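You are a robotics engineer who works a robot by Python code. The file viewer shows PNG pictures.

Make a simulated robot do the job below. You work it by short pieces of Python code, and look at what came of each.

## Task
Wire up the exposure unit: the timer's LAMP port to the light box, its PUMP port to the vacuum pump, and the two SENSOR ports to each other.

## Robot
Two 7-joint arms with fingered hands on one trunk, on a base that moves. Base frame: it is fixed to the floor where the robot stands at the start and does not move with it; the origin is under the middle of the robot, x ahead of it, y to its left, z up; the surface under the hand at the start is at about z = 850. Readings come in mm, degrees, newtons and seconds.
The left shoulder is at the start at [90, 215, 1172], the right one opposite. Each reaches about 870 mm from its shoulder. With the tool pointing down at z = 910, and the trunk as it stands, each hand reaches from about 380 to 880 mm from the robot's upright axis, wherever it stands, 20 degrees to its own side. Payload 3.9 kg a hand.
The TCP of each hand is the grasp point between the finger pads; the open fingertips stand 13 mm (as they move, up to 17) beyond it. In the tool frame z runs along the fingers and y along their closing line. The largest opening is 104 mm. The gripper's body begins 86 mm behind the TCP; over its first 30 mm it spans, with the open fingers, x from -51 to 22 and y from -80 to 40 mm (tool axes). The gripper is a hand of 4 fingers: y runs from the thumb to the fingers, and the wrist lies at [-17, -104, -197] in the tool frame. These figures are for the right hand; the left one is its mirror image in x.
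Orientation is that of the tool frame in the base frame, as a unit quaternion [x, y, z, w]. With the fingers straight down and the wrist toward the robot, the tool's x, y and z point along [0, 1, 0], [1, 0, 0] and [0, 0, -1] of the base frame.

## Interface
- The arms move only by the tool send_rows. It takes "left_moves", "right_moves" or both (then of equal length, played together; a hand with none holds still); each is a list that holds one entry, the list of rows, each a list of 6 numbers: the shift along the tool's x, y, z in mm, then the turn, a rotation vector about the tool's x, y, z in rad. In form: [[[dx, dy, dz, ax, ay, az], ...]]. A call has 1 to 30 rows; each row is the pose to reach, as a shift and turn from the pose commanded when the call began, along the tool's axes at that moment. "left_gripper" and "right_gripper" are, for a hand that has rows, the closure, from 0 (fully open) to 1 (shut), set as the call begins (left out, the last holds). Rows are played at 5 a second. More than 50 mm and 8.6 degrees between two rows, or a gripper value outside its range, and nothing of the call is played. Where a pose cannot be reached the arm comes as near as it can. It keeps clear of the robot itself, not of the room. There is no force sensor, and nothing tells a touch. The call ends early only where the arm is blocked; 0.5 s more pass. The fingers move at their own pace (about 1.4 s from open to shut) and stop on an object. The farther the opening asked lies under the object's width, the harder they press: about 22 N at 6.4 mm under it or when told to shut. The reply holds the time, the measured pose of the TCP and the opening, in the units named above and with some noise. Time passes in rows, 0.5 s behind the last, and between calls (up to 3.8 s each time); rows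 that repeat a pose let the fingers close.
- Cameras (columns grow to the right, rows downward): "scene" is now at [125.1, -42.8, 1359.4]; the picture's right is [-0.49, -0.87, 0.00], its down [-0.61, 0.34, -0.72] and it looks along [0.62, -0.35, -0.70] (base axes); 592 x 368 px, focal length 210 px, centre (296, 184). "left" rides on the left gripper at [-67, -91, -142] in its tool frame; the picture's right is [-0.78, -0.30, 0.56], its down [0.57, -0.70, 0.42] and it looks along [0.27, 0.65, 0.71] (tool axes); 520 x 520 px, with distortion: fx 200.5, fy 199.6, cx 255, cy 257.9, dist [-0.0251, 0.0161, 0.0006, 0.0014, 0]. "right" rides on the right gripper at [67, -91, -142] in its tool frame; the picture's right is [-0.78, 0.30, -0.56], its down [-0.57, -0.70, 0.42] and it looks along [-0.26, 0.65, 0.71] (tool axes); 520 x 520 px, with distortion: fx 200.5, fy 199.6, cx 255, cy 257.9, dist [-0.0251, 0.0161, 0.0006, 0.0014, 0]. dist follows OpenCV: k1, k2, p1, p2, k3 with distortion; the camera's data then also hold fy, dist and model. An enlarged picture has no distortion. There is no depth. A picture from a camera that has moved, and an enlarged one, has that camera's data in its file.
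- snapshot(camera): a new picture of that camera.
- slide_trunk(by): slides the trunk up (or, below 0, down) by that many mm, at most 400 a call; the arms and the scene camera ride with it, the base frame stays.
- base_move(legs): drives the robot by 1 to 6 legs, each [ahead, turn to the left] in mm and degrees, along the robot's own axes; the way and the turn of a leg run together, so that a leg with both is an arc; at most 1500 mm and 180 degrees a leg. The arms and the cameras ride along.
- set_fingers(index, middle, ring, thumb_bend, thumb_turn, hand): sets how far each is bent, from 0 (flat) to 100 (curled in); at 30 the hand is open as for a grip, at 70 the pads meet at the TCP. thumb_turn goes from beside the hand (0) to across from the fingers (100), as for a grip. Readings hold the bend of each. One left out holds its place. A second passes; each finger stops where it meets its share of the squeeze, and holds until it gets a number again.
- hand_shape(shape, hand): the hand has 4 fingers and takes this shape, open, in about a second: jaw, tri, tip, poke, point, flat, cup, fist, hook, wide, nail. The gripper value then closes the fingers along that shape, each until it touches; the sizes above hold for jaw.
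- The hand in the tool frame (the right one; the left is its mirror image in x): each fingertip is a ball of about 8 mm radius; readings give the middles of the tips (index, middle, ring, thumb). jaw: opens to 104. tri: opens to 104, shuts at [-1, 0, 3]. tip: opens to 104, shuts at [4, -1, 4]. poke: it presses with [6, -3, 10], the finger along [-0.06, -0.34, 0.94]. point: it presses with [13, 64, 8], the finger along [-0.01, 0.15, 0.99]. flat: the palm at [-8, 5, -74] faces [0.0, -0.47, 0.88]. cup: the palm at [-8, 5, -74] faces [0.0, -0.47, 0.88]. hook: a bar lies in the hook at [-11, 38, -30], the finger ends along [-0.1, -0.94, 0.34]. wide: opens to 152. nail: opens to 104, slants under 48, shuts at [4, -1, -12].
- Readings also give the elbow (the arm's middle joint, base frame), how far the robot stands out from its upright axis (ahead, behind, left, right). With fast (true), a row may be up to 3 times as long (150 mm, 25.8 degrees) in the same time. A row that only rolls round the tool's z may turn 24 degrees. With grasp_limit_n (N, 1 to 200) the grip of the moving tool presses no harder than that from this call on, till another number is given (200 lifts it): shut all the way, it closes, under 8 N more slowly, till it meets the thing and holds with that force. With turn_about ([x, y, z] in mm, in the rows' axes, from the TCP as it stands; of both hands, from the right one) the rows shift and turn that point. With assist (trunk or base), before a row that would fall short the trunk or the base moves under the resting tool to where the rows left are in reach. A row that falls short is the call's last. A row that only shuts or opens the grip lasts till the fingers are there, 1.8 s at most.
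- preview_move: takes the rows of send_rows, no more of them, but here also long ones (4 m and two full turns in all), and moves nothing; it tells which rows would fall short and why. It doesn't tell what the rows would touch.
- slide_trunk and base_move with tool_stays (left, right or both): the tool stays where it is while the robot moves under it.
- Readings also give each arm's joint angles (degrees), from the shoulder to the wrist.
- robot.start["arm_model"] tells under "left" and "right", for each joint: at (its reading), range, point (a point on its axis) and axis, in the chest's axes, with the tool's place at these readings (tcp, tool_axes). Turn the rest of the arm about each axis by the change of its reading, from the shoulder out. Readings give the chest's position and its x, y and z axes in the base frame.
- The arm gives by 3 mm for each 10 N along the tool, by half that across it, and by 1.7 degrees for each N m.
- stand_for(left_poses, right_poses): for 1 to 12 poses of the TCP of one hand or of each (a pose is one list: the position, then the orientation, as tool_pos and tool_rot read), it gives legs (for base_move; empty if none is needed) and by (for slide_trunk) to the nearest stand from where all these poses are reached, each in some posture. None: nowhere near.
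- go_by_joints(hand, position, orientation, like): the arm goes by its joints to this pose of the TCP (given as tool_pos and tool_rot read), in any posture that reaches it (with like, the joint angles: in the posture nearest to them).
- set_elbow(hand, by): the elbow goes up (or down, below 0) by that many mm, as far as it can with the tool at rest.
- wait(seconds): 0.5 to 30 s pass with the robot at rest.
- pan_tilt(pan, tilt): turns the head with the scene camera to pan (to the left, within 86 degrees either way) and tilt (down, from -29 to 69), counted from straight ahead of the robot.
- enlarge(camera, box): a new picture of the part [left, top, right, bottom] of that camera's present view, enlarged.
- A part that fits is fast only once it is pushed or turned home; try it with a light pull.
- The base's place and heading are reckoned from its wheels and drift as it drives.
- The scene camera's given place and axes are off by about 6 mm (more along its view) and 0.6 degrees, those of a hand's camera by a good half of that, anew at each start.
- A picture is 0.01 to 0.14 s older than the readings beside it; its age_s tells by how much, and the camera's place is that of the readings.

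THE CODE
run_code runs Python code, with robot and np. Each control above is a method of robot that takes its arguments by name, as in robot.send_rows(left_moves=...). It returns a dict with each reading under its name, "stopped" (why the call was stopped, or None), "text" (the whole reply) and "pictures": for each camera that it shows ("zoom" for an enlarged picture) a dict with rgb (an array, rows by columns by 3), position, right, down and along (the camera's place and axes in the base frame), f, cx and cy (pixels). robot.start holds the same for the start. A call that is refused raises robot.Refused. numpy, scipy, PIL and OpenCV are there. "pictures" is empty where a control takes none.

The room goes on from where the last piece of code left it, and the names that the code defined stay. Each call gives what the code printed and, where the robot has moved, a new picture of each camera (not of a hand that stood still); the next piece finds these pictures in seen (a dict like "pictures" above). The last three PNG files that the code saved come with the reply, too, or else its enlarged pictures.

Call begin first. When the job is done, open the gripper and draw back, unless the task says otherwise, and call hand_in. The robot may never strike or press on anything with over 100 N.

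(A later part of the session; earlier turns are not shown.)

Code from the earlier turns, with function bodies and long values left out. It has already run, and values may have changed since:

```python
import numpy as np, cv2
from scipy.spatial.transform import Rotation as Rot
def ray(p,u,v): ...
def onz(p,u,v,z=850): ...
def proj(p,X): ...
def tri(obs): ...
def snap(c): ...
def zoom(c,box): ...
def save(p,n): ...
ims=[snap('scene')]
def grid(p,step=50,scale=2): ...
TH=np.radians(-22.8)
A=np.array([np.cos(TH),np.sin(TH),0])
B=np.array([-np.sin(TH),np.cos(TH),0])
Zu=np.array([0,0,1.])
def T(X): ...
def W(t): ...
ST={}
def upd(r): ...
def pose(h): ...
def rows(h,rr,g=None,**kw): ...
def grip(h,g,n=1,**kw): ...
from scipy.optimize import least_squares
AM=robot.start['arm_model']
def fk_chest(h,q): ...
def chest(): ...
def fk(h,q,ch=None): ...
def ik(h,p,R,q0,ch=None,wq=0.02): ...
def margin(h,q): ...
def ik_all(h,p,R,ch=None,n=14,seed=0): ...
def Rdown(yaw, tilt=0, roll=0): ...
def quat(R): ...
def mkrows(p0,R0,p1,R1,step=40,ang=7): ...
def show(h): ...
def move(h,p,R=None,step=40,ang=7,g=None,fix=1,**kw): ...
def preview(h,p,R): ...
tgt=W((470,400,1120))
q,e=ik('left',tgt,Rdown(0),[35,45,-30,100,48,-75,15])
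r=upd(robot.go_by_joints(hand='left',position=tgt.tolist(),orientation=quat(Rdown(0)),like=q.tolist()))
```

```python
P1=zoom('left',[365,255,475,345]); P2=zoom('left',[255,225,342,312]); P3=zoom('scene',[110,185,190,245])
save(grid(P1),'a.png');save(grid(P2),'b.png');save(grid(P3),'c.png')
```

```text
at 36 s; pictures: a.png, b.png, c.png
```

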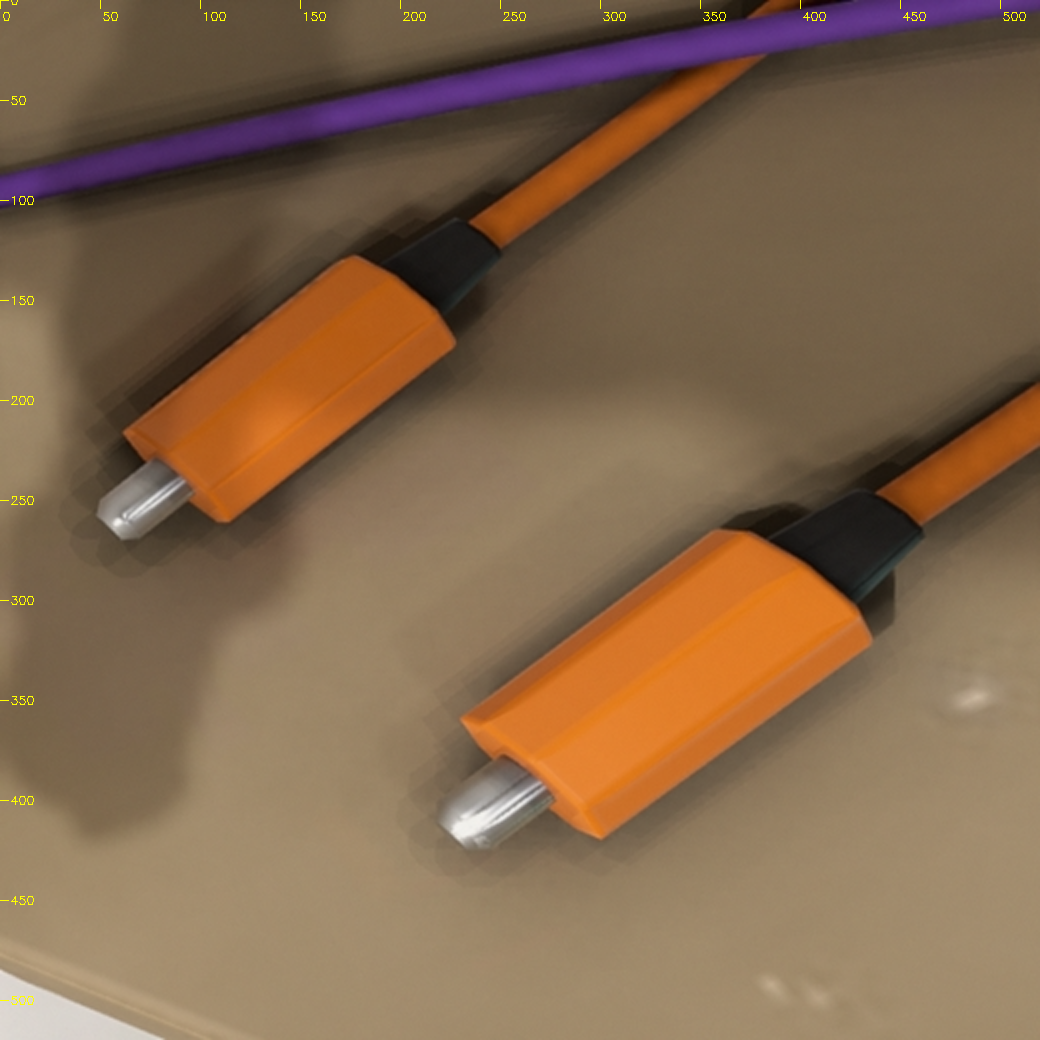

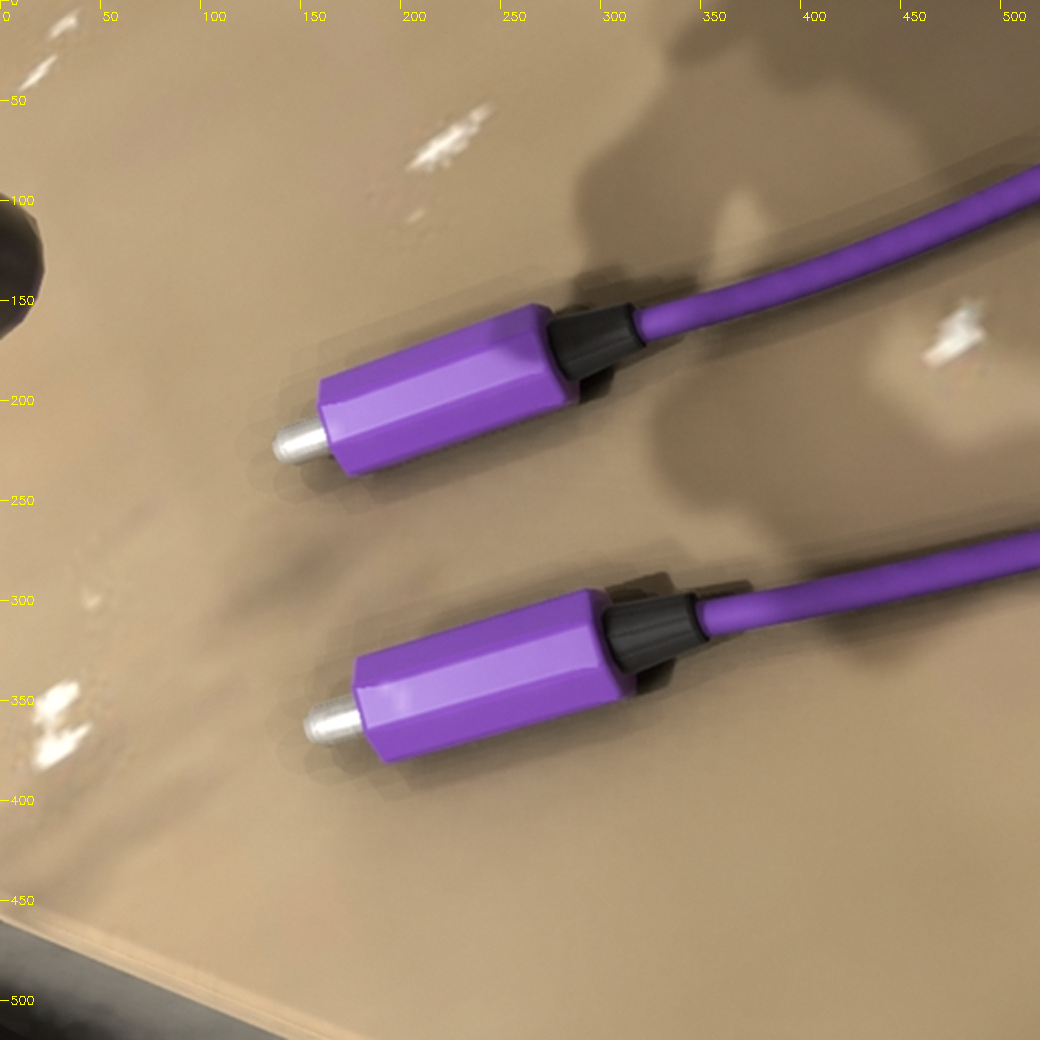

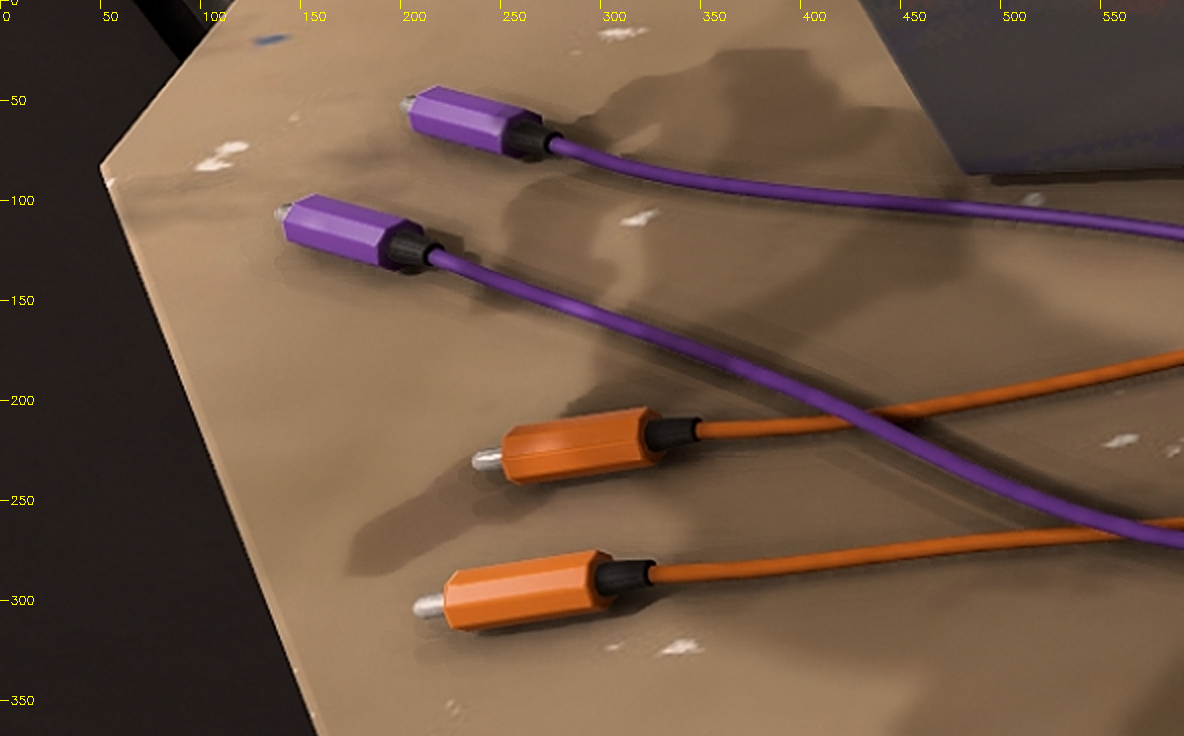

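```python
print(ST['left_tool_rot'],ST['left_tool_pos'],P1['position'].tolist(),P1['right'].tolist(),P2['position'].tolist(),P2['right'].tolist())
def projN(p,X):
    d=X-np.array(p['position']); z=d@p['along']; x=d@p['right']/z; y=d@p['down']/z
    if p.get('dist') is not None:
        k1,k2,p1,p2,k3=p['dist']; r2=x*x+y*y; c=1+k1*r2+k2*r2*r2+k3*r2**3
        x,y=x*c+2*p1*x*y+p2*(r2+2*x*x), y*c+p1*(r2+2*y*y)+2*p2*x*y
    u=p['cx']+p['f']*x; v=p['cy']+p.get('fy',p['f'])*y
    u=np.where(z>1,u,-1e4)
    return u,v
def rect(p,o,ex,ey,w,h,res):
    # picture on the plane through o; columns along ex, rows along ey, centred on o
    nx,ny=int(w/res)|1,int(h/res)|1
    gx,gy=np.meshgrid((np.arange(nx)-nx//2)*res,(np.arange(ny)-ny//2)*res)
    X=np.array(o)+gx[...,None]*ex+gy[...,None]*ey
    u,v=projN(p,X)
    return cv2.remap(p['rgb'],(u-0.5).astype(np.float32),(v-0.5).astype(np.float32),cv2.INTER_CUBIC)
def topview(p,ac,bc,w,h,res,z=850,tick=50):
    im=rect(p,W((ac,bc,z)),-B,-A,w,h,res).copy(); ny,nx=im.shape[:2]
    for b in range(int(np.ceil((bc-w/2)/tick))*tick,int(bc+w/2)+1,tick):
        x=int(round(nx//2+(bc-b)/res)); cv2.line(im,(x,0),(x,10),(255,255,0),1); cv2.putText(im,str(b),(x+2,22),0,0.4,(255,255,0),1)
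    for a in range(int(np.ceil((ac-h/2)/tick))*tick,int(ac+h/2)+1,tick):
        y=int(round(ny//2+(ac-a)/res)); cv2.line(im,(0,y),(10,y),(255,255,0),1); cv2.putText(im,str(a),(12,y+4),0,0.4,(255,255,0),1)
    return im
save(topview(P1,480,400,120,100,0.125,857,10),'a.png')
Z=zoom('scene',[100,150,300,280]); save(topview(Z,500,280,640,360,0.6),'b.png')
Z=zoom('scene',[250,140,530,280]); save(topview(Z,570,-430,1000,520,0.9),'c.png')
```

```text
[0.831, 0.556, -0.001, 0.0] [671.9, 281.2, 960.6] [562.6, 254.2, 1102.5] [-0.5698, -0.6034, -0.558] [562.6, 254.2, 1102.5] [-0.5698, -0.6034, -0.558]
at 36 s; pictures: a.png, b.png, c.png
```

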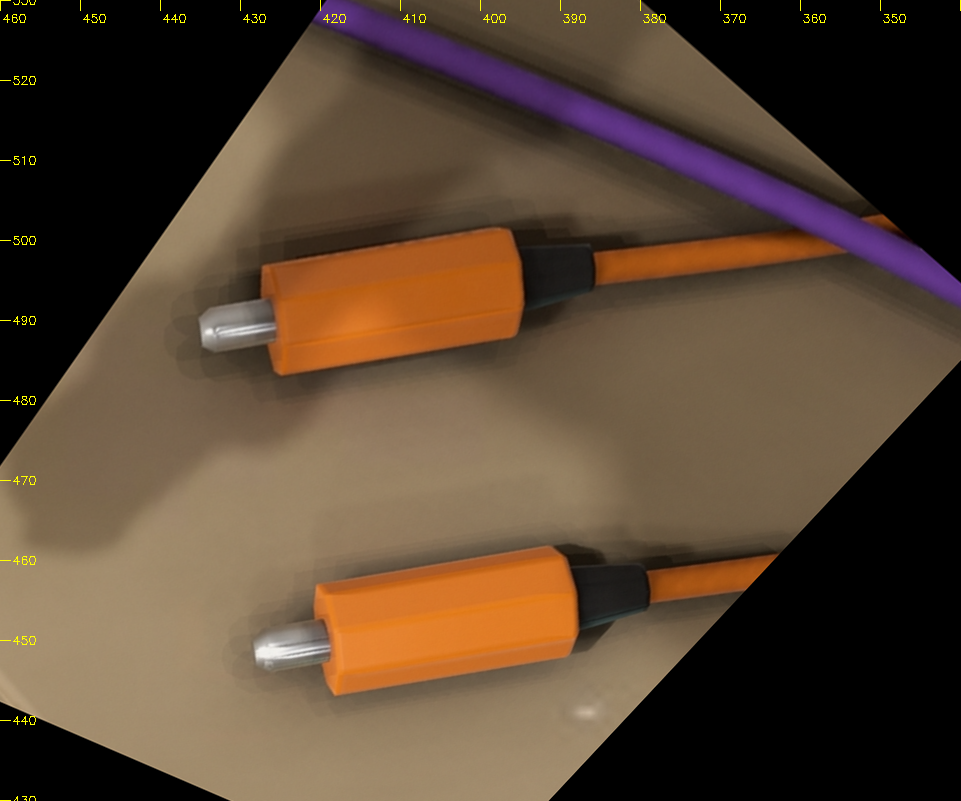

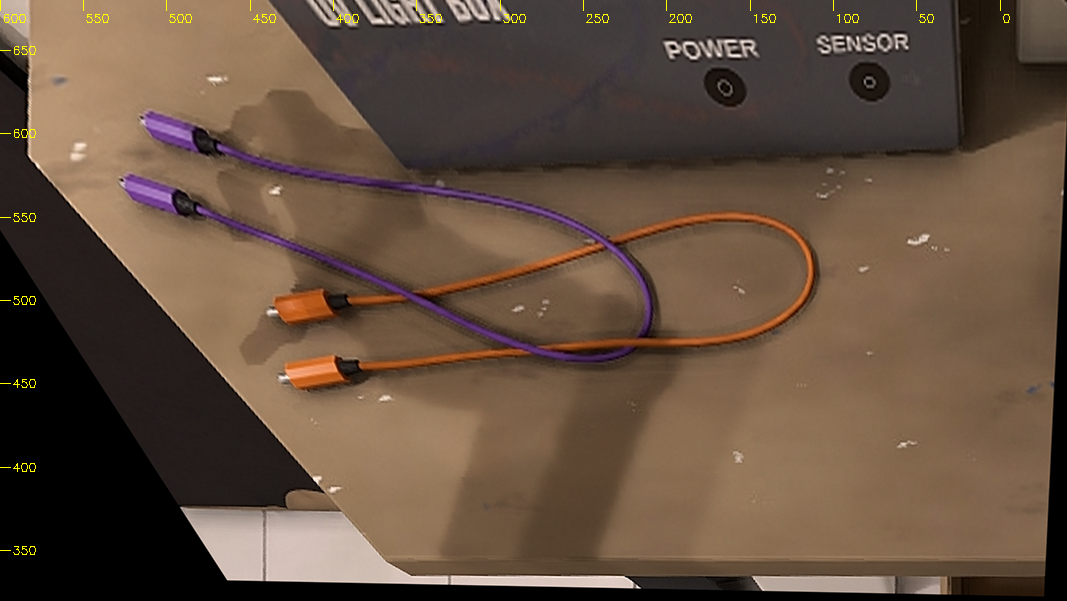

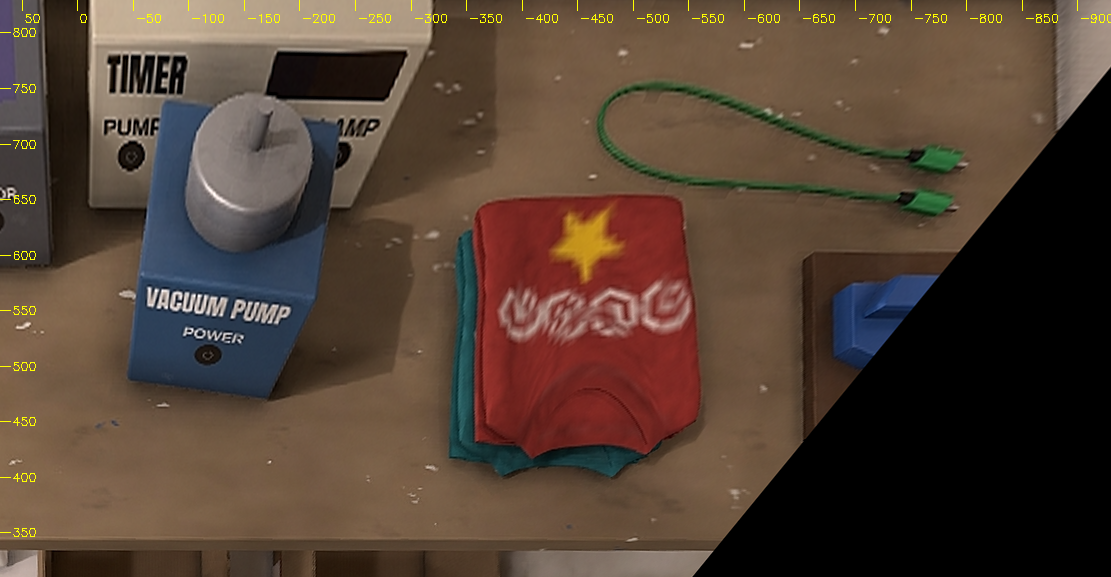

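```python
import time
move('left',W((470,400,1010)),Rdown(-20),fix=0)
move('left',W((470,170,960)),Rdown(-40)); show('left')
def zat(c,X,size=None,pic=None):
    pic=pic or snap(c); u,v=proj(pic,X); h,w=pic['rgb'].shape[:2]
    if not(5<u<w-5 and 5<v<h-5) or (np.array(X)-pic['position'])@pic['along']<10: return None
    sw=(size or w/6); sh=sw*h/w
    l=np.clip(u-sw/2,0,w-sw); t=np.clip(v-sh/2,0,h-sh)
    return zoom(c,[l,t,l+sw,t+sh])
t0=time.time()
Pa=zat('left',W((585,148,896))); Pb=zat('left',W((588,68,896))); print(time.time()-t0)
save(grid(Pa),'a.png');save(grid(Pb),'b.png')
```

```text
left T [470.  168.8 960.8] x [0.642, 0.767, 0.001] z [0.004, -0.002, -1.0] w 100.8 q [19.0, 81.0, -18.2, 141.6, 71.0, -61.6, 23.8] elbT [ 157.4  497.8 1108.5]
4.402405500411987
at 40 s; pictures: scene, left, a.png, b.png
```

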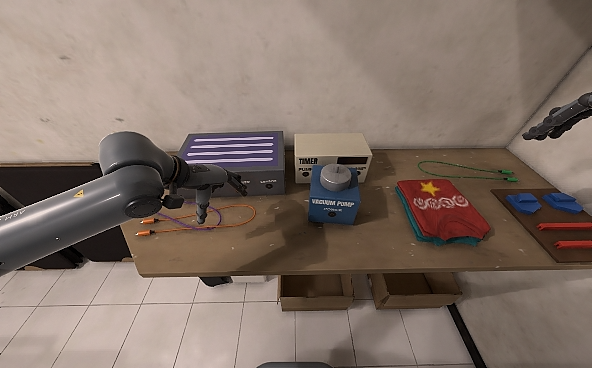

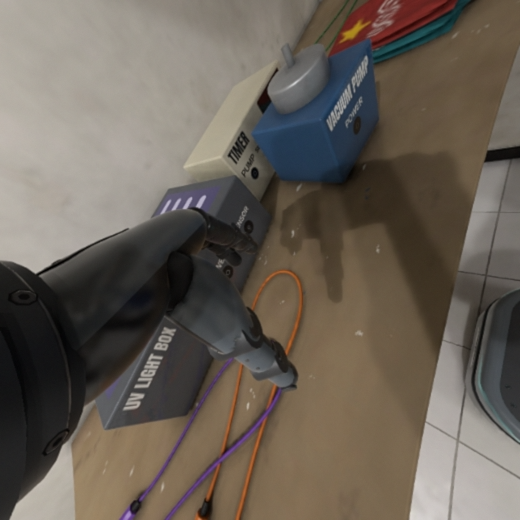

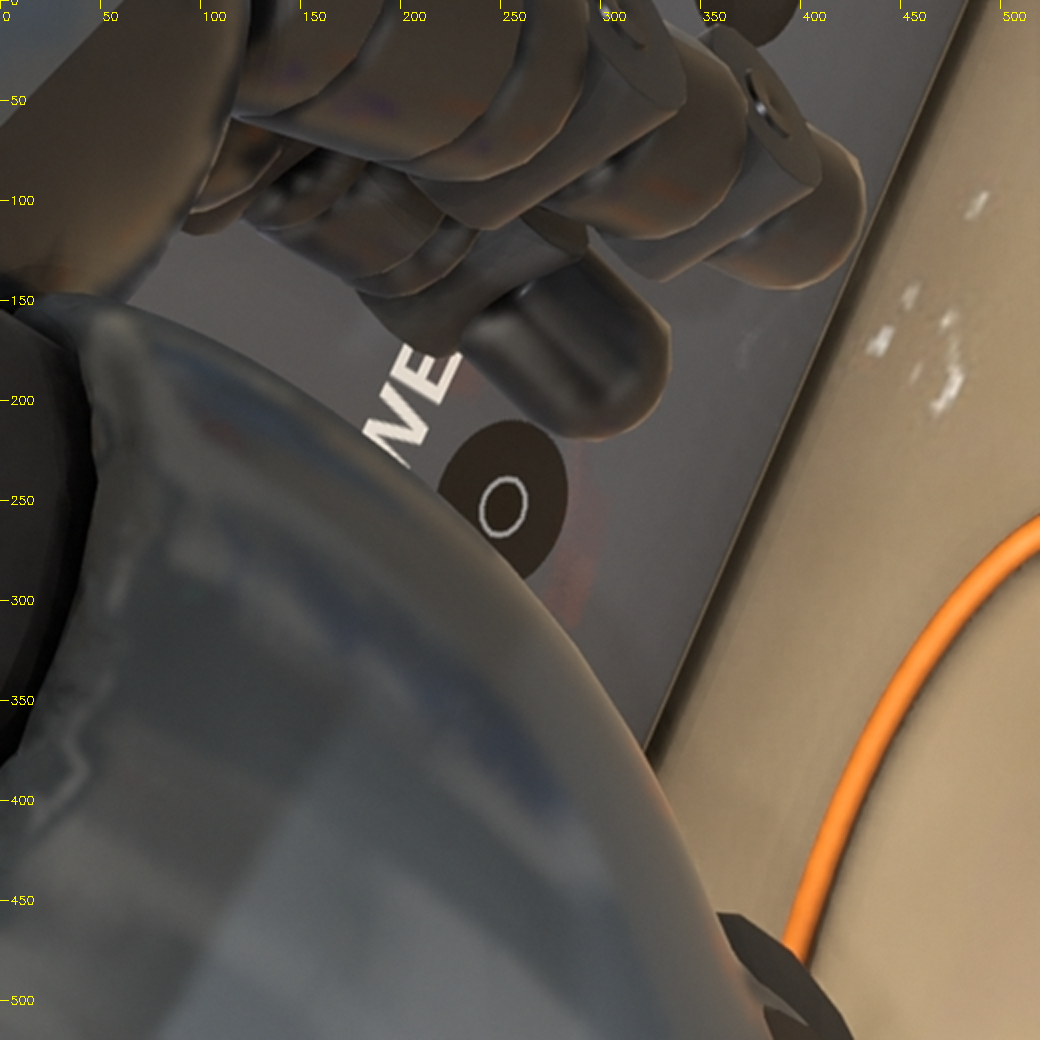

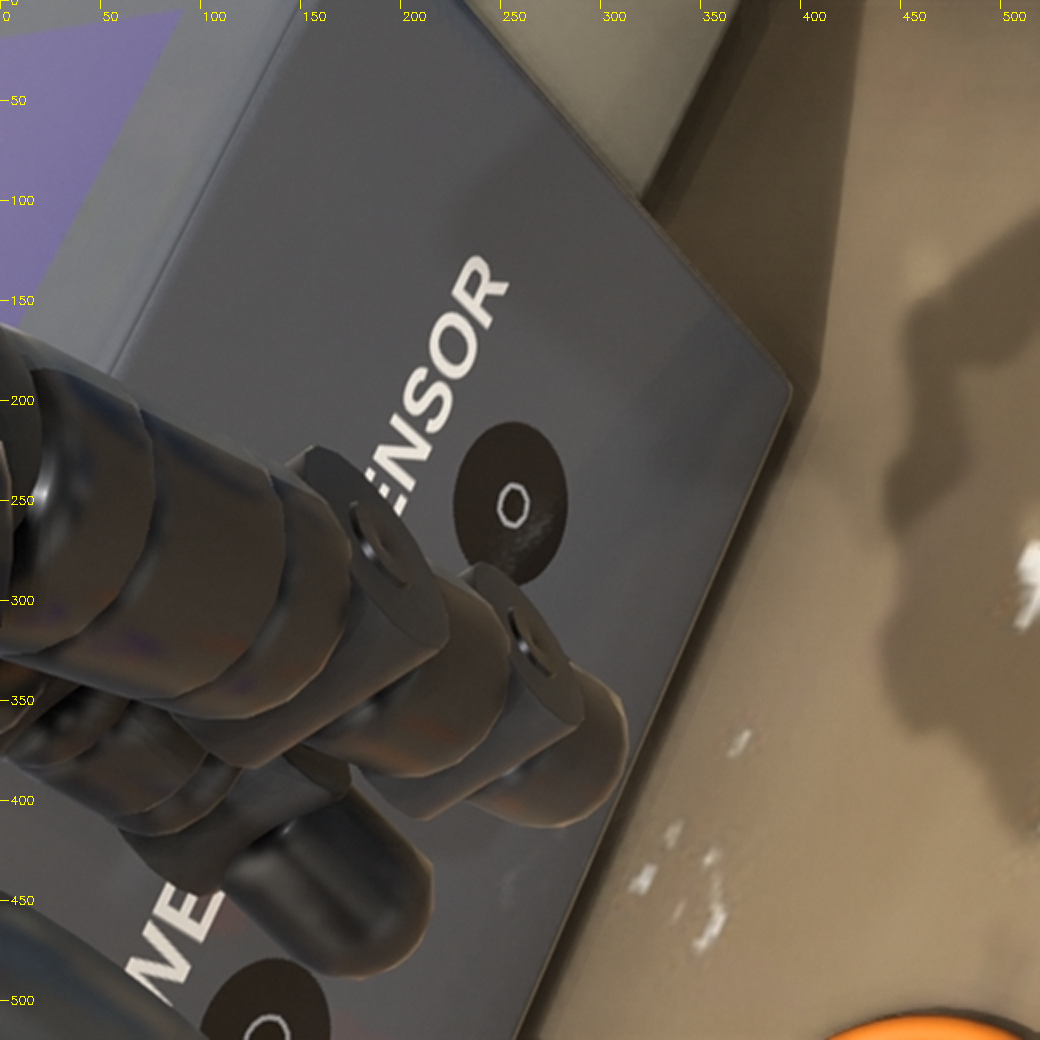

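```python
ia=rect(Pa,W((585,148,896)),-B,-Zu,40,40,0.08); ib=rect(Pb,W((588,68,896)),-B,-Zu,40,40,0.08)
save(np.hstack([ia,ib]),'a.png')
save(topview(P2,580,490,120,100,0.125,857,10),'b.png')
Pg=zat('scene',W((660,-770,857))); save(topview(Pg,665,-760,120,100,0.125,857,10),'c.png')
```

```text
at 40 s; pictures: a.png, b.png, c.png
```

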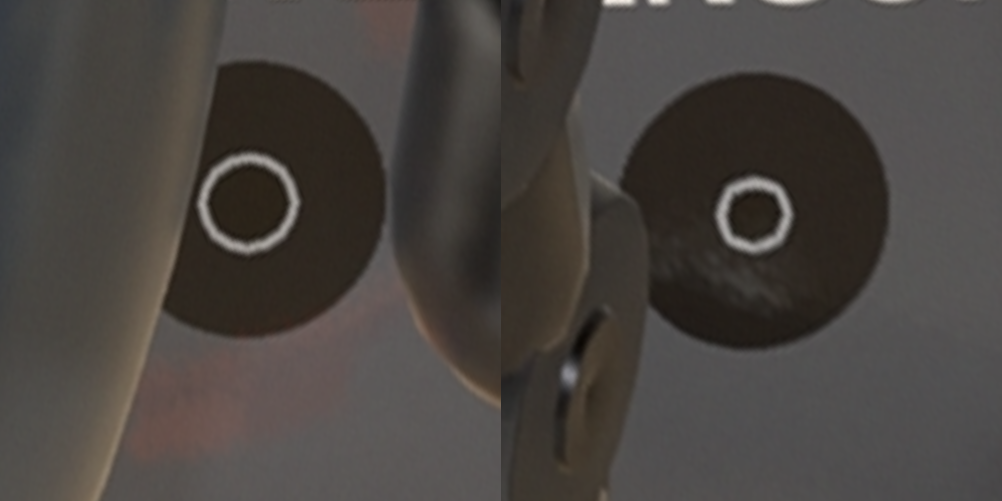

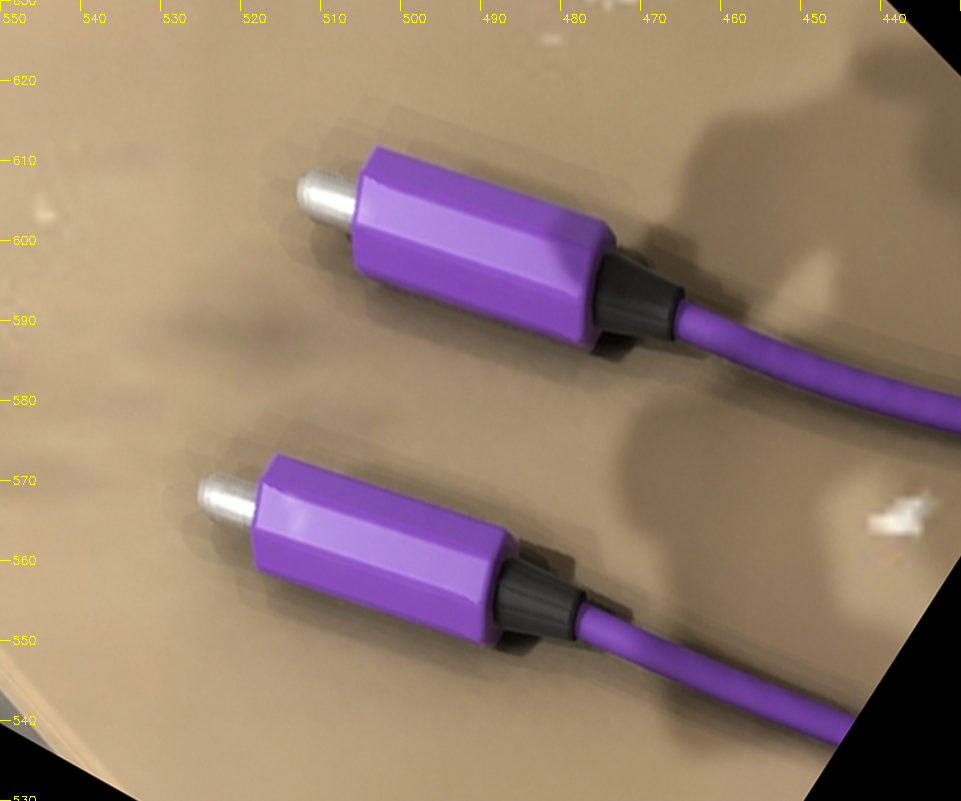

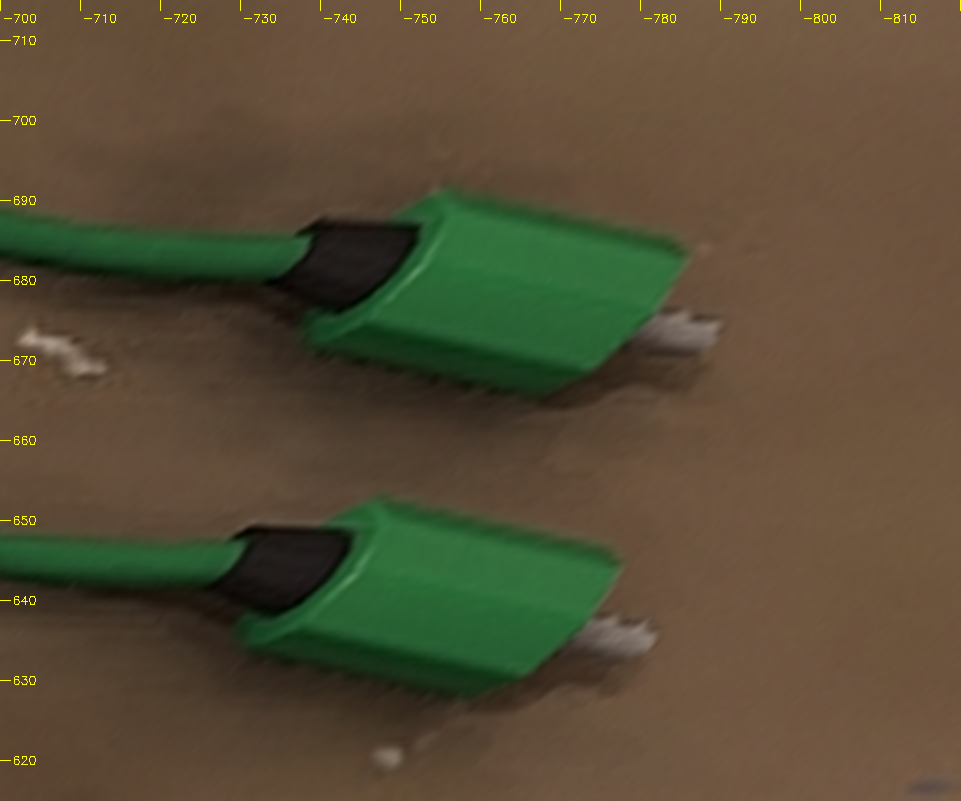

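```python
FE={'s1':(535,48,850),'s2':(405,157,850),'s3':(413,55,850),'s4':(441,368,850),'s5':(566,434,850),'s6':(495,285,850),'s7':(507,156,850),'s8':(465,-77,850),'s9':(385,-305,850),'s10':(615,-320,850),'s11':(670,-463,850),'s12':(385,-590,850),'s13':(568,100,850),
 'LBP':(585,148,896),'LBS':(588,68,896),'PUP':(481,-108,895),'TIP':(641,-48,897),'TIL':(641,-215,897)}
FYAW={'LBP':2.5,'LBS':2.5,'PUP':-7.3,'TIP':0,'TIL':0}
def faceaxes(yaw):
    n=W((np.cos(np.radians(yaw)),np.sin(np.radians(yaw)),0)); return n,np.cross(n,Zu)  # inward normal, right
OBS=[]
def occl(c,X,pic):
    if c=='scene': return False
    u,v=proj(pic,X)
    if c=='right': u=510-u
    poly=np.array([[0,250],[40,265],[190,200],[262,235],[262,262],[245,290],[305,375],[290,398],[160,330],[90,410],[20,520],[0,520]],np.float32)
    return cv2.pointPolygonTest(poly,(float(u),float(v)),True)>-6
def collect(c,names=None,maxd=620):
    pic=snap(c); n=0
    for k in names or FE:
        X=W(FE[k]); d=np.linalg.norm(X-pic['position'])
        if d>maxd or occl(c,X,pic): continue
        u,v=proj(pic,X); h,w=pic['rgb'].shape[:2]
        if not(25<u<w-25 and 25<v<h-25): continue
        if k in FYAW and (X-pic['position'])@faceaxes(FYAW[k])[0]/d<0.3: continue
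        z=zat(c,X,pic=pic)
        if z is not None: OBS.append(dict(c=c,k=k,p=z,view=ST['clock'])); n+=1
    print(c,'got',n)
t0=time.time()
collect('left')
for t,R in [((450,260,980),Rdown(0)),((440,60,1040),Rdown(-70,0,10)),((440,230,930),Rdown(-60,15,0))]:
    move('left',W(t),R,fix=0); upd(robot.wait(seconds=0.5)); show('left'); collect('left')
print(time.time()-t0)
```

```text
left got 12
left T [453.4 256.6 977.3] x [0.046, 0.999, 0.005] z [-0.004, 0.005, -1.0] w 100.8 q [10.3, 19.1, 1.2, 144.0, 18.5, -115.0, 17.1] elbT [162.3 310.1 884.5]
left got 8
left T [ 440.4   61.6 1038.9] x [0.939, 0.343, -0.002] z [-0.062, 0.164, -0.985] w 100.8 q [46.4, 43.0, -21.8, 131.7, 80.7, -102.9, 8.7] elbT [ 302.4  373.2 1034.4]
left got 8
left T [442.1 226.3 927.6] x [0.836, 0.483, 0.26] z [0.227, 0.126, -0.966] w 100.8 q [2.5, 11.3, 5.9, 143.8, 39.0, -108.8, -40.9] elbT [116.5 279.8 867.8]
left got 9
47.46772074699402
at 48 s; pictures: scene, left, 104_zoom.png, 105_zoom.png, 106_zoom.png
```

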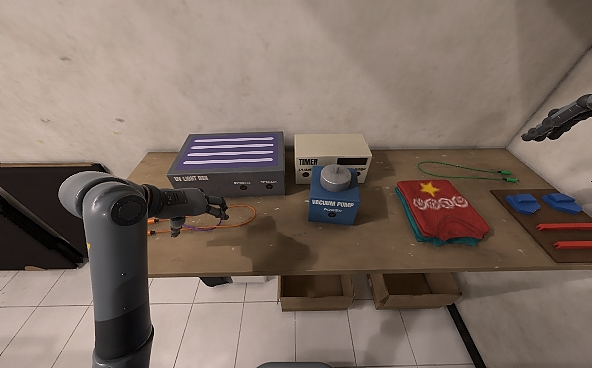

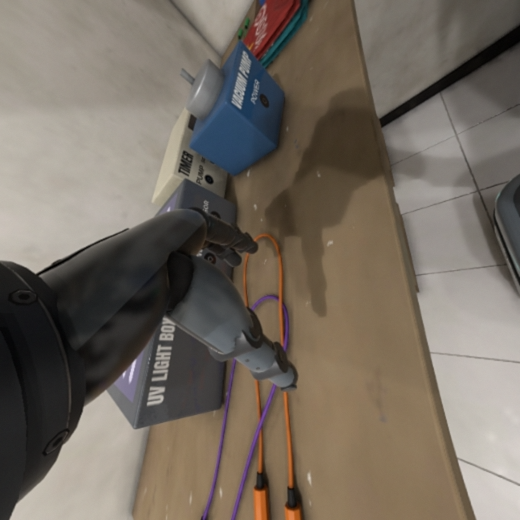

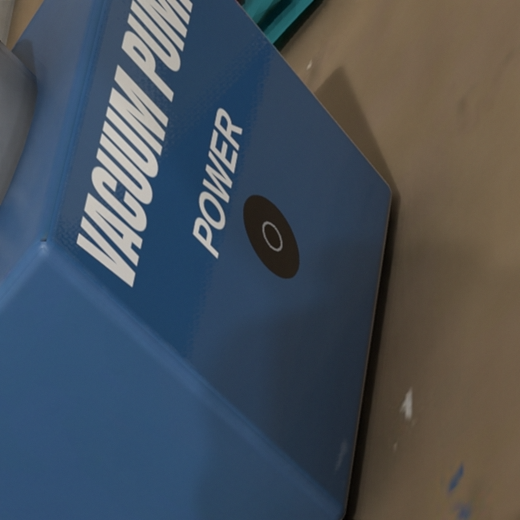

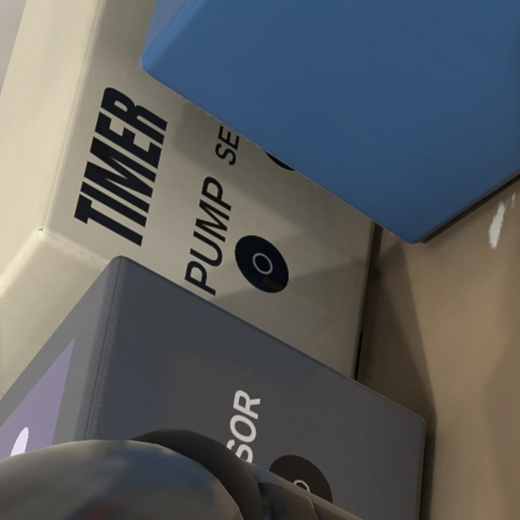

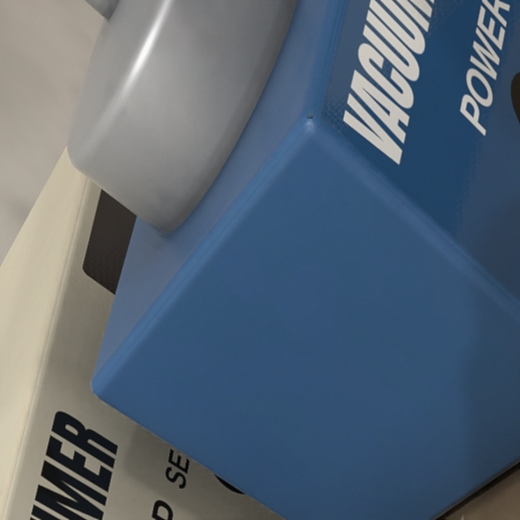

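```python
t0=time.time()
collect('scene',maxd=1000)
upd(robot.slide_trunk(by=120)); show('left'); print(ST['chest position'],ST['robot x, y, heading'])
upd(robot.set_elbow(hand='left',by=150)); show('left')
for t,R in [((480,330,1000),Rdown(25,0,-15)),((500,160,1080),Rdown(-10,-20,-10)),((420,120,950),Rdown(-90,-10,0))]:
    move('left',W(t),R,fix=0); upd(robot.wait(seconds=0.5)); show('left'); collect('left')
print(time.time()-t0)
save(np.zeros((8,8,3),np.uint8),'a.png')
```

```text
scene got 18
left T [ 440.7  225.2 1047. ] x [0.837, 0.483, 0.258] z [0.225, 0.127, -0.966] w 100.8 q [2.5, 11.1, 5.9, 143.9, 38.9, -109.0, -40.9] elbT [116.3 277.8 985.6]
[0.1, 0.6, 1266.5] [2.4, -4.2, -23.7]
left T [ 440.5  225.3 1047.4] x [0.836, 0.483, 0.26] z [0.227, 0.128, -0.966] w 100.8 q [2.5, 11.1, 6.0, 143.9, 38.9, -109.1, -40.9] elbT [116.3 277.8 985.6]
left T [481.5 330.  999.2] x [-0.424, 0.906, -0.001] z [0.235, 0.109, -0.966] w 100.8 q [-11.7, 6.7, -3.5, 134.5, -17.6, -76.4, 26.9] elbT [ 39.7 254.5 979.4]
left got 3
left T [ 500.9  164.9 1079. ] x [0.165, 0.926, -0.339] z [0.111, -0.359, -0.927] w 100.8 q [5.5, 12.9, -2.6, 139.4, 26.4, -92.3, 22.6] elbT [133.9 283.5 990.7]
left got 11
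left T [419.9 115.9 949.8] x [0.984, 0.003, -0.175] z [-0.175, -0.007, -0.984] w 100.8 q [11.6, 31.5, -15.1, 121.6, 74.0, -99.0, -38.1] elbT [ 164.8  360.3 1028. ]
left got 6
50.7221143245697
at 61 s; pictures: scene, right, left, a.png
```

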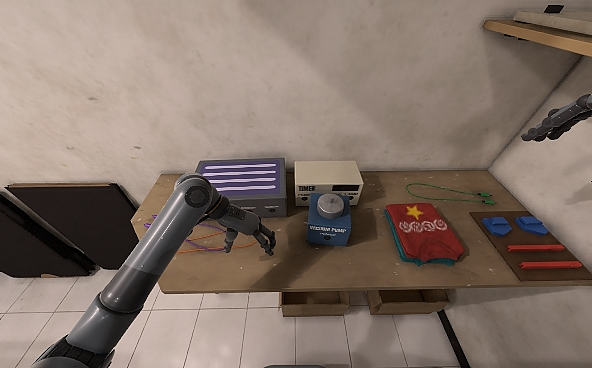

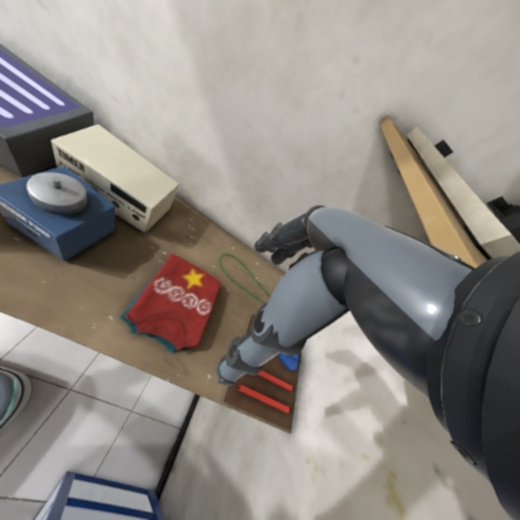

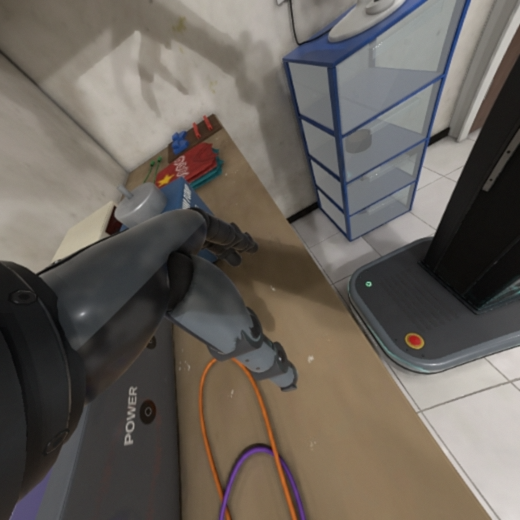

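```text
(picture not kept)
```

```python
t0=time.time()
move('left',W((480,420,1100)),Rdown(-10),fix=0); show('left')
upd(robot.hand_shape(shape='tri',hand='right'))
for t,R in [((500,-430,1080),Rdown(0)),((460,-280,1000),Rdown(50,0,0)),((450,-60,1080),Rdown(60,0,0)),((470,60,1050),Rdown(30,15,-10))]:
    move('right',W(t),R,fix=0); upd(robot.wait(seconds=0.5)); show('right'); collect('right')
print(time.time()-t0)
save(np.zeros((8,8,3),np.uint8),'a.png')
```

```text
left T [ 479.5  421.8 1104.6] x [0.175, 0.985, -0.004] z [-0.002, -0.003, -1.0] w 100.8 q [2.2, 44.1, 27.0, 126.3, 56.1, -98.0, 2.7] elbT [ 114.5  432.7 1070.8]
right T [ 501.  -434.4 1080.4] x [0.004, 1.0, 0.0] z [0.0, 0.0, -1.0] w 103.7 q [-4.2, 63.0, 15.3, 122.6, 58.1, -78.0, 20.8] elbT [  74.2 -486.5 1138. ]
right got 5
right T [ 459.4 -277.6  999.8] x [-0.766, 0.642, -0.001] z [0.002, 0.002, -1.0] w 103.7 q [-3.1, 59.4, 1.1, 129.6, 75.3, -71.8, -17.6] elbT [  79.9 -473.7 1117.5]
right got 12
right T [ 450.8  -62.1 1079.4] x [-0.867, 0.499, 0.004] z [-0.004, 0.0, -1.0] w 103.7 q [31.7, 47.8, -28.8, 136.5, 64.3, -82.3, 9.6] elbT [ 231.6 -417.  1114.6]
right got 9
right T [ 471.7   62.8 1050.8] x [-0.482, 0.837, 0.26] z [0.022, 0.308, -0.951] w 103.7 q [29.7, 27.7, -47.2, 129.0, 23.1, -75.8, 48.9] elbT [ 233.6 -328.  1052.3]
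right got 11
48.3144268989563
at 74 s; pictures: scene, right, left, a.png
```

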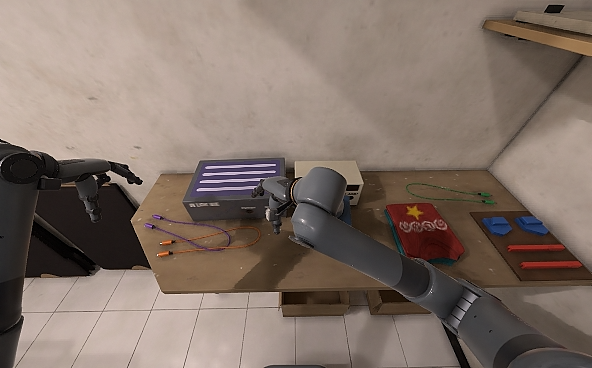

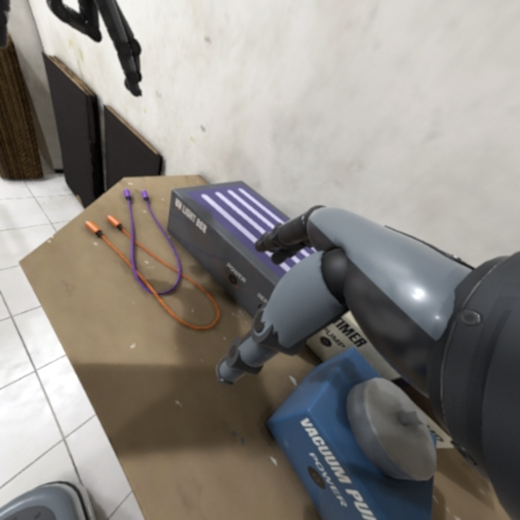

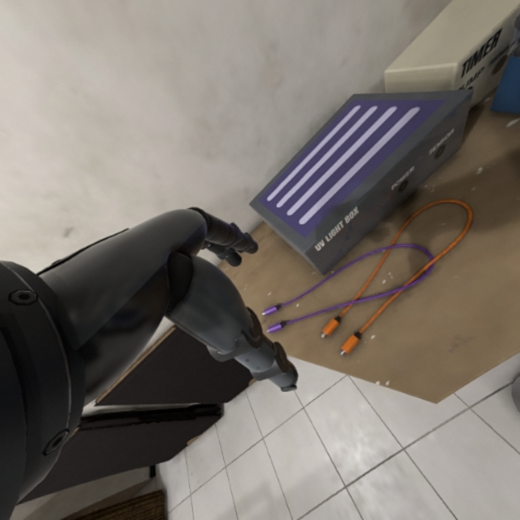

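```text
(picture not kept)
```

```python
def chT(a=0,b=0,z=1266,hd=0):
    return W((a,b,z)),Rot.from_euler('z',np.degrees(TH)+hd,degrees=True).as_matrix()
def best(h,t,R,ch,q0=None):
    rg=np.array(AM[h]['range']);mid=rg.mean(1);half=(rg[:,1]-rg[:,0])/2
    res=[]
    for q0 in ([20,50,-10,100,50,-70,20],[50,60,-60,80,80,-80,90],[30,30,0,100,0,-70,120]):
        def f(q):
            pp,RR,_=fk(h,q,ch)
            return np.r_[pp-W(t),Rot.from_matrix(RR@R.T).as_rotvec()*300,((q-mid)/half)**4*1.0]
        s=least_squares(f,np.array(q0,float),bounds=(rg[:,0],rg[:,1]),max_nfev=50)
        res.append((np.linalg.norm(s.fun[:6]),margin(h,s.x),s.x))
    res.sort(key=lambda r:(r[0]>1,-r[1] if r[0]<=1 else r[0])); e,m,q=res[0]
    return f'err {e:.0f} m {m:.0f} q {q.round()} elb {T(fk(h,q,ch)[2][3]).round()}'
for z in (1150,1266):
  print('z',z)
  for t in [(615,-215,897),(615,-48,897),(560,148,896),(420,-108,895)]:
    for roll in (0,25,45):
        print(t,roll,best('right',t,Rdown(-90,5,roll),chT(z=z)))
  for t,yaw in [((480,100,860),0),((480,100,860),-45),((480,250,860),0),((450,-250,860),-60),((720,-470,855),-30)]:
    print('pick',t,yaw,best('right',t,Rdown(yaw),chT(z=z)))
```

```text
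z 1150
(615, -215, 897) 0 err 0 m 15 q [  86.   51.  -94.   97.   74. -100.  155.] elb [ 346. -354. 1192.]
(615, -215, 897) 25 err 0 m 27 q [ 71.  63. -74. 101.  77. -88. 144.] elb [ 301. -417. 1158.]
(615, -215, 897) 45 err 0 m 39 q [ 61.  69. -62. 100.  88. -76. 132.] elb [ 270. -446. 1141.]
(615, -48, 897) 0 err 0 m 10 q [  99.   23. -103.   78.   91.  -98.  162.] elb [ 378. -205. 1213.]
(615, -48, 897) 25 err 0 m 14 q [ 79.  40. -77.  92.  78. -92. 158.] elb [ 364. -314. 1150.]
(615, -48, 897) 45 err 0 m 24 q [ 56.  41. -50.  97.  69. -91. 148.] elb [ 325. -351. 1056.]
(560, 148, 896) 0 err 1 m 0 q [  99.  -23.  -95.   23.   90. -107.  153.] elb [ 290.   -8. 1137.]
(560, 148, 896) 25 err 0 m 6 q [  75.    4.  -63.   72.   61. -107.  166.] elb [ 360. -150. 1081.]
(560, 148, 896) 45 err 0 m 11 q [ 58.  10. -50.  86.  52. -99. 161.] elb [ 339. -202. 1015.]
(420, -108, 895) 0 err 40 m 0 q [  -4.  -23.  -34.  111.  -68. -115.   91.] elb [ 77. -95. 889.]
(420, -108, 895) 25 err 2 m 0 q [  41.   54.  -50.  139.   63. -115.  172.] elb [ 261. -418. 1036.]
(420, -108, 895) 45 err 0 m 2 q [  21.   54.  -31.  142.   62. -102.  158.] elb [ 186. -442.  994.]
pick (480, 100, 860) 0 err 0 m 30 q [ 85.  29. -96. 114.  42. -81. 114.] elb [ 378. -255. 1151.]
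pick (480, 100, 860) -45 err 0 m 20 q [ 98.  14. -99.  99.  74. -95. 151.] elb [ 375. -162. 1194.]
pick (480, 250, 860) 0 err 0 m 23 q [ 95.   0. -96.  83.  55. -77. 112.] elb [ 358. -104. 1157.]
pick (450, -250, 860) -60 err 0 m 9 q [  -0.   -8.  -15.  121.  -45. -106.   55.] elb [  98. -175.  865.]
pick (720, -470, 855) -30 err 0 m 60 q [ 51.  61. -56.  67.  49. -55.  56.] elb [ 271. -433. 1088.]
z 1266
(615, -215, 897) 0 err 0 m 17 q [ 71.  43. -92.  86.  61. -95. 155.] elb [ 348. -339. 1223.]
(615, -215, 897) 25 err 0 m 30 q [ 53.  52. -65.  93.  60. -85. 142.] elb [ 294. -401. 1180.]
(615, -215, 897) 45 err 0 m 42 q [ 45.  57. -55.  91.  73. -73. 129.] elb [ 264. -425. 1170.]
(615, -48, 897) 0 err 0 m 11 q [ 80.  16. -97.  66.  73. -97. 161.] elb [ 374. -197. 1221.]
(615, -48, 897) 25 err 0 m 19 q [ 59.  29. -68.  82.  56. -92. 153.] elb [ 341. -293. 1154.]
(615, -48, 897) 45 err 0 m 27 q [ 51.  37. -59.  88.  63. -78. 145.] elb [ 313. -341. 1137.]
(560, 148, 896) 0 err 21 m 0 q [  86.  -23. -101.   26.   83.  -98.  158.] elb [ 291.  -24. 1202.]
(560, 148, 896) 25 err 0 m 15 q [  59.   -6.  -59.   58.   39. -100.  157.] elb [ 315. -122. 1123.]
(560, 148, 896) 45 err 0 m 22 q [ 45.   1. -49.  75.  35. -91. 150.] elb [ 290. -175. 1071.]
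(420, -108, 895) 0 err 0 m 0 q [  -4.  -17.  -33.   99.  -55. -115.  106.] elb [  79. -122.  994.]
(420, -108, 895) 25 err 0 m 7 q [  26.   45.  -57.  129.   38. -108.  163.] elb [ 212. -400. 1081.]
(420, -108, 895) 45 err 0 m 13 q [  5.  40. -36. 131.  38. -96. 143.] elb [ 122. -395. 1038.]
pick (480, 100, 860) 0 err 0 m 37 q [ 67.  22. -98. 101.  25. -78. 111.] elb [ 354. -249. 1163.]
pick (480, 100, 860) -45 err 0 m 21 q [  79.    7. -102.   86.   56.  -94.  149.] elb [ 362. -158. 1199.]
pick (480, 250, 860) 0 err 0 m 15 q [ 71.  -8. -96.  67.  34. -75. 106.] elb [ 323.  -99. 1155.]
pick (450, -250, 860) -60 err 0 m 22 q [ -9.   2. -21. 111. -37. -93.  73.] elb [  53. -224.  976.]
pick (720, -470, 855) -30 err 0 m 48 q [ 51.  51. -70.  50.  50. -39.  61.] elb [ 291. -397. 1168.]
at 74 s; pictures: none, as the robot has not moved
```

```python
CAL={c:np.zeros(6) for c in('left','right','scene')}
def cal(p,c,x=None):
    x=CAL[c] if x is None else x
    Rc=np.array([p['right'],p['down'],p['along']],float).T
    U,_,Vt=np.linalg.svd(Rc); Rc=U@Vt
    Rn=Rc@Rot.from_rotvec(x[3:6]/1000).as_matrix()
    q=dict(p); q['position']=np.array(p['position'],float)+Rc@x[:3]; q['right'],q['down'],q['along']=Rn.T
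    return q
def gray(im): return cv2.cvtColor(im,cv2.COLOR_RGB2GRAY).astype(np.float32)
def peak(m):
    _,v,_,(x,y)=cv2.minMaxLoc(m); dx=dy=0
    if 0<x<m.shape[1]-1 and 0<y<m.shape[0]-1:
        dx=0.5*(m[y,x-1]-m[y,x+1])/(m[y,x-1]-2*m[y,x]+m[y,x+1]); dy=0.5*(m[y-1,x]-m[y+1,x])/(m[y-1,x]-2*m[y,x]+m[y+1,x])
    else: v=0
    return v,x+dx-m.shape[1]//2,y+dy-m.shape[0]//2
def ringT(r,res,R=6.5):
    n=int(R/res); gx,gy=np.meshgrid(np.arange(-n,n+1)*res,np.arange(-n,n+1)*res); d=np.hypot(gx,gy)
    return np.exp(-((d-r)/0.55)**2).astype(np.float32)
def findring(p,X,yaw,r=3.6,span=40,res=0.1):
    n,ex=faceaxes(yaw); im=rect(p,X,ex,-Zu,span,span,res)
    v,dx,dy=peak(cv2.matchTemplate(gray(im),ringT(r,res),cv2.TM_CCOEFF_NORMED))
    return v,X+dx*res*ex-dy*res*Zu,im
def hp(im,res):
    g=gray(im); g=np.log(g+10); g=cv2.GaussianBlur(g,(0,0),0.4/res)-cv2.GaussianBlur(g,(0,0),3/res); return np.maximum(g,0)
RR={'LBP':3.6,'LBS':2.6,'PUP':3.6,'TIP':3.6,'TIL':3.6,'TIS':2.6}
def register(OBS):
    ref={}
    for k in FE:
        if k in FYAW: continue
        os_=[o for o in OBS if o['k']==k and o['c']=='scene']
        if os_: ref[k]=hp(rect(cal(os_[0]['p'],'scene'),W(FE[k]),-B,-A,24,24,0.15),0.15)
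    tiles=[]
    for o in OBS:
        p=cal(o['p'],o['c']); k=o['k']; X=W(FE[k])
        if k in FYAW: v,Y,im=findring(p,X,FYAW[k],RR[k])
        else:
            im=rect(p,X,-B,-A,48,48,0.15); v,dx,dy=peak(cv2.matchTemplate(hp(im,0.15),ref[k],cv2.TM_CCOEFF_NORMED)); Y=X-dx*0.15*B-dy*0.15*A
        o['score']=v; o['uv']=proj(p,Y); o['off']=T(Y-X)
register(OBS)
def ba(OBS,thr=0.7,verbose=True):
    good=[o for o in OBS if o['score']>thr]
    ks=[k for k in FE if sum(o['k']==k for o in good)>=2]; good=[o for o in good if o['k'] in ks]
    cs=['left','right','scene']
    def unpack(x):
        P={k:x[19+3*i:22+3*i] for i,k in enumerate(ks)}; return {c:x[6*i:6*i+6] for i,c in enumerate(cs)},x[18],P
    def f(x):
        C,zt,P=unpack(x); r=[]
        for o in good:
            p=cal(o['p'],o['c'],C[o['c']]); X=W(P[o['k']]); d=(X-p['position'])@p['along']
            r.extend((proj(p,X)-o['uv'])*d/p['f']/(0.15+d*0.0004))
        r.extend([(P[k][2]-zt)*5 for k in ks if k not in FYAW])
        for c in cs: r.extend(C[c]/10)
        return np.array(r)
    x0=np.r_[np.concatenate([CAL[c] for c in cs]),850,np.concatenate([FE[k] for k in ks])].astype(float)
    s=least_squares(f,x0,loss='soft_l1'); C,zt,P=unpack(s.x)
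    for i,o in enumerate(good):
        p=cal(o['p'],o['c'],C[o['c']]); d=(W(P[o['k']])-p['position'])@p['along']; o['res']=s.fun[2*i:2*i+2]*(0.15+d*0.0004)
    if verbose:
        print('table z',zt); print(C)
        for k in ks: print(k,np.round(P[k],2).tolist(),sum(o['k']==k for o in good))
        for c in cs:
            for v in sorted(set(o['view'] for o in good if o['c']==c)):
                rr=np.array([o['res'] for o in good if o['c']==c and o['view']==v]); print(c,v,len(rr),'rms %.2f'%np.sqrt((rr**2).mean()),'mean',np.round(rr.mean(0),2).tolist())
    return C,zt,P
print(sum(o['score']>0.7 for o in OBS),len(OBS))
C,zt,P=ba(OBS)
```

```text
94 112
table z 848.9169432539511
{'left': array([-2.5, -0.6,  5. ,  3. ,  1.4, -7.6]), 'right': array([-1.3,  1.5,  2.8, -2.8, -1.3,  4.6]), 'scene': array([ 3.9, -2.8, -7.5,  4.8,  2.3,  1.9])}
s1 [542.48, 43.72, 848.84] 6
s2 [409.73, 155.1, 848.89] 10
s3 [417.73, 51.23, 848.93] 9
s4 [446.91, 370.03, 848.67] 4
s6 [502.27, 285.47, 848.9] 8
s7 [514.07, 154.08, 848.98] 7
s8 [470.5, -83.37, 848.89] 8
s9 [387.78, -315.35, 849.3] 6
s10 [623.22, -332.21, 848.93] 3
s13 [576.4, 96.83, 848.95] 6
LBP [589.12, 146.76, 898.51] 8
LBS [592.01, 67.04, 898.4] 4
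PUP [479.66, -113.11, 897.85] 5
TIP [645.98, -50.62, 897.66] 5
TIL [644.31, -220.99, 898.39] 2
left 40.2 8 rms 0.14 mean [0.15, 0.1]
left 42.7 8 rms 0.29 mean [0.03, -0.12]
left 45.7 8 rms 0.50 mean [0.51, 0.26]
left 48.2 7 rms 0.85 mean [-0.78, -0.78]
left 54.2 2 rms 0.15 mean [-0.05, 0.12]
left 57.1 9 rms 0.18 mean [-0.1, -0.01]
left 61.0 6 rms 0.23 mean [-0.12, 0.15]
right 67.1 3 rms 0.28 mean [0.08, -0.37]
right 69.6 8 rms 0.49 mean [-0.12, 0.54]
right 71.9 9 rms 0.21 mean [0.1, -0.11]
right 74.1 9 rms 0.23 mean [-0.06, -0.07]
scene 48.2 14 rms 0.12 mean [-0.0, 0.0]
at 74 s; pictures: none, as the robot has not moved
```

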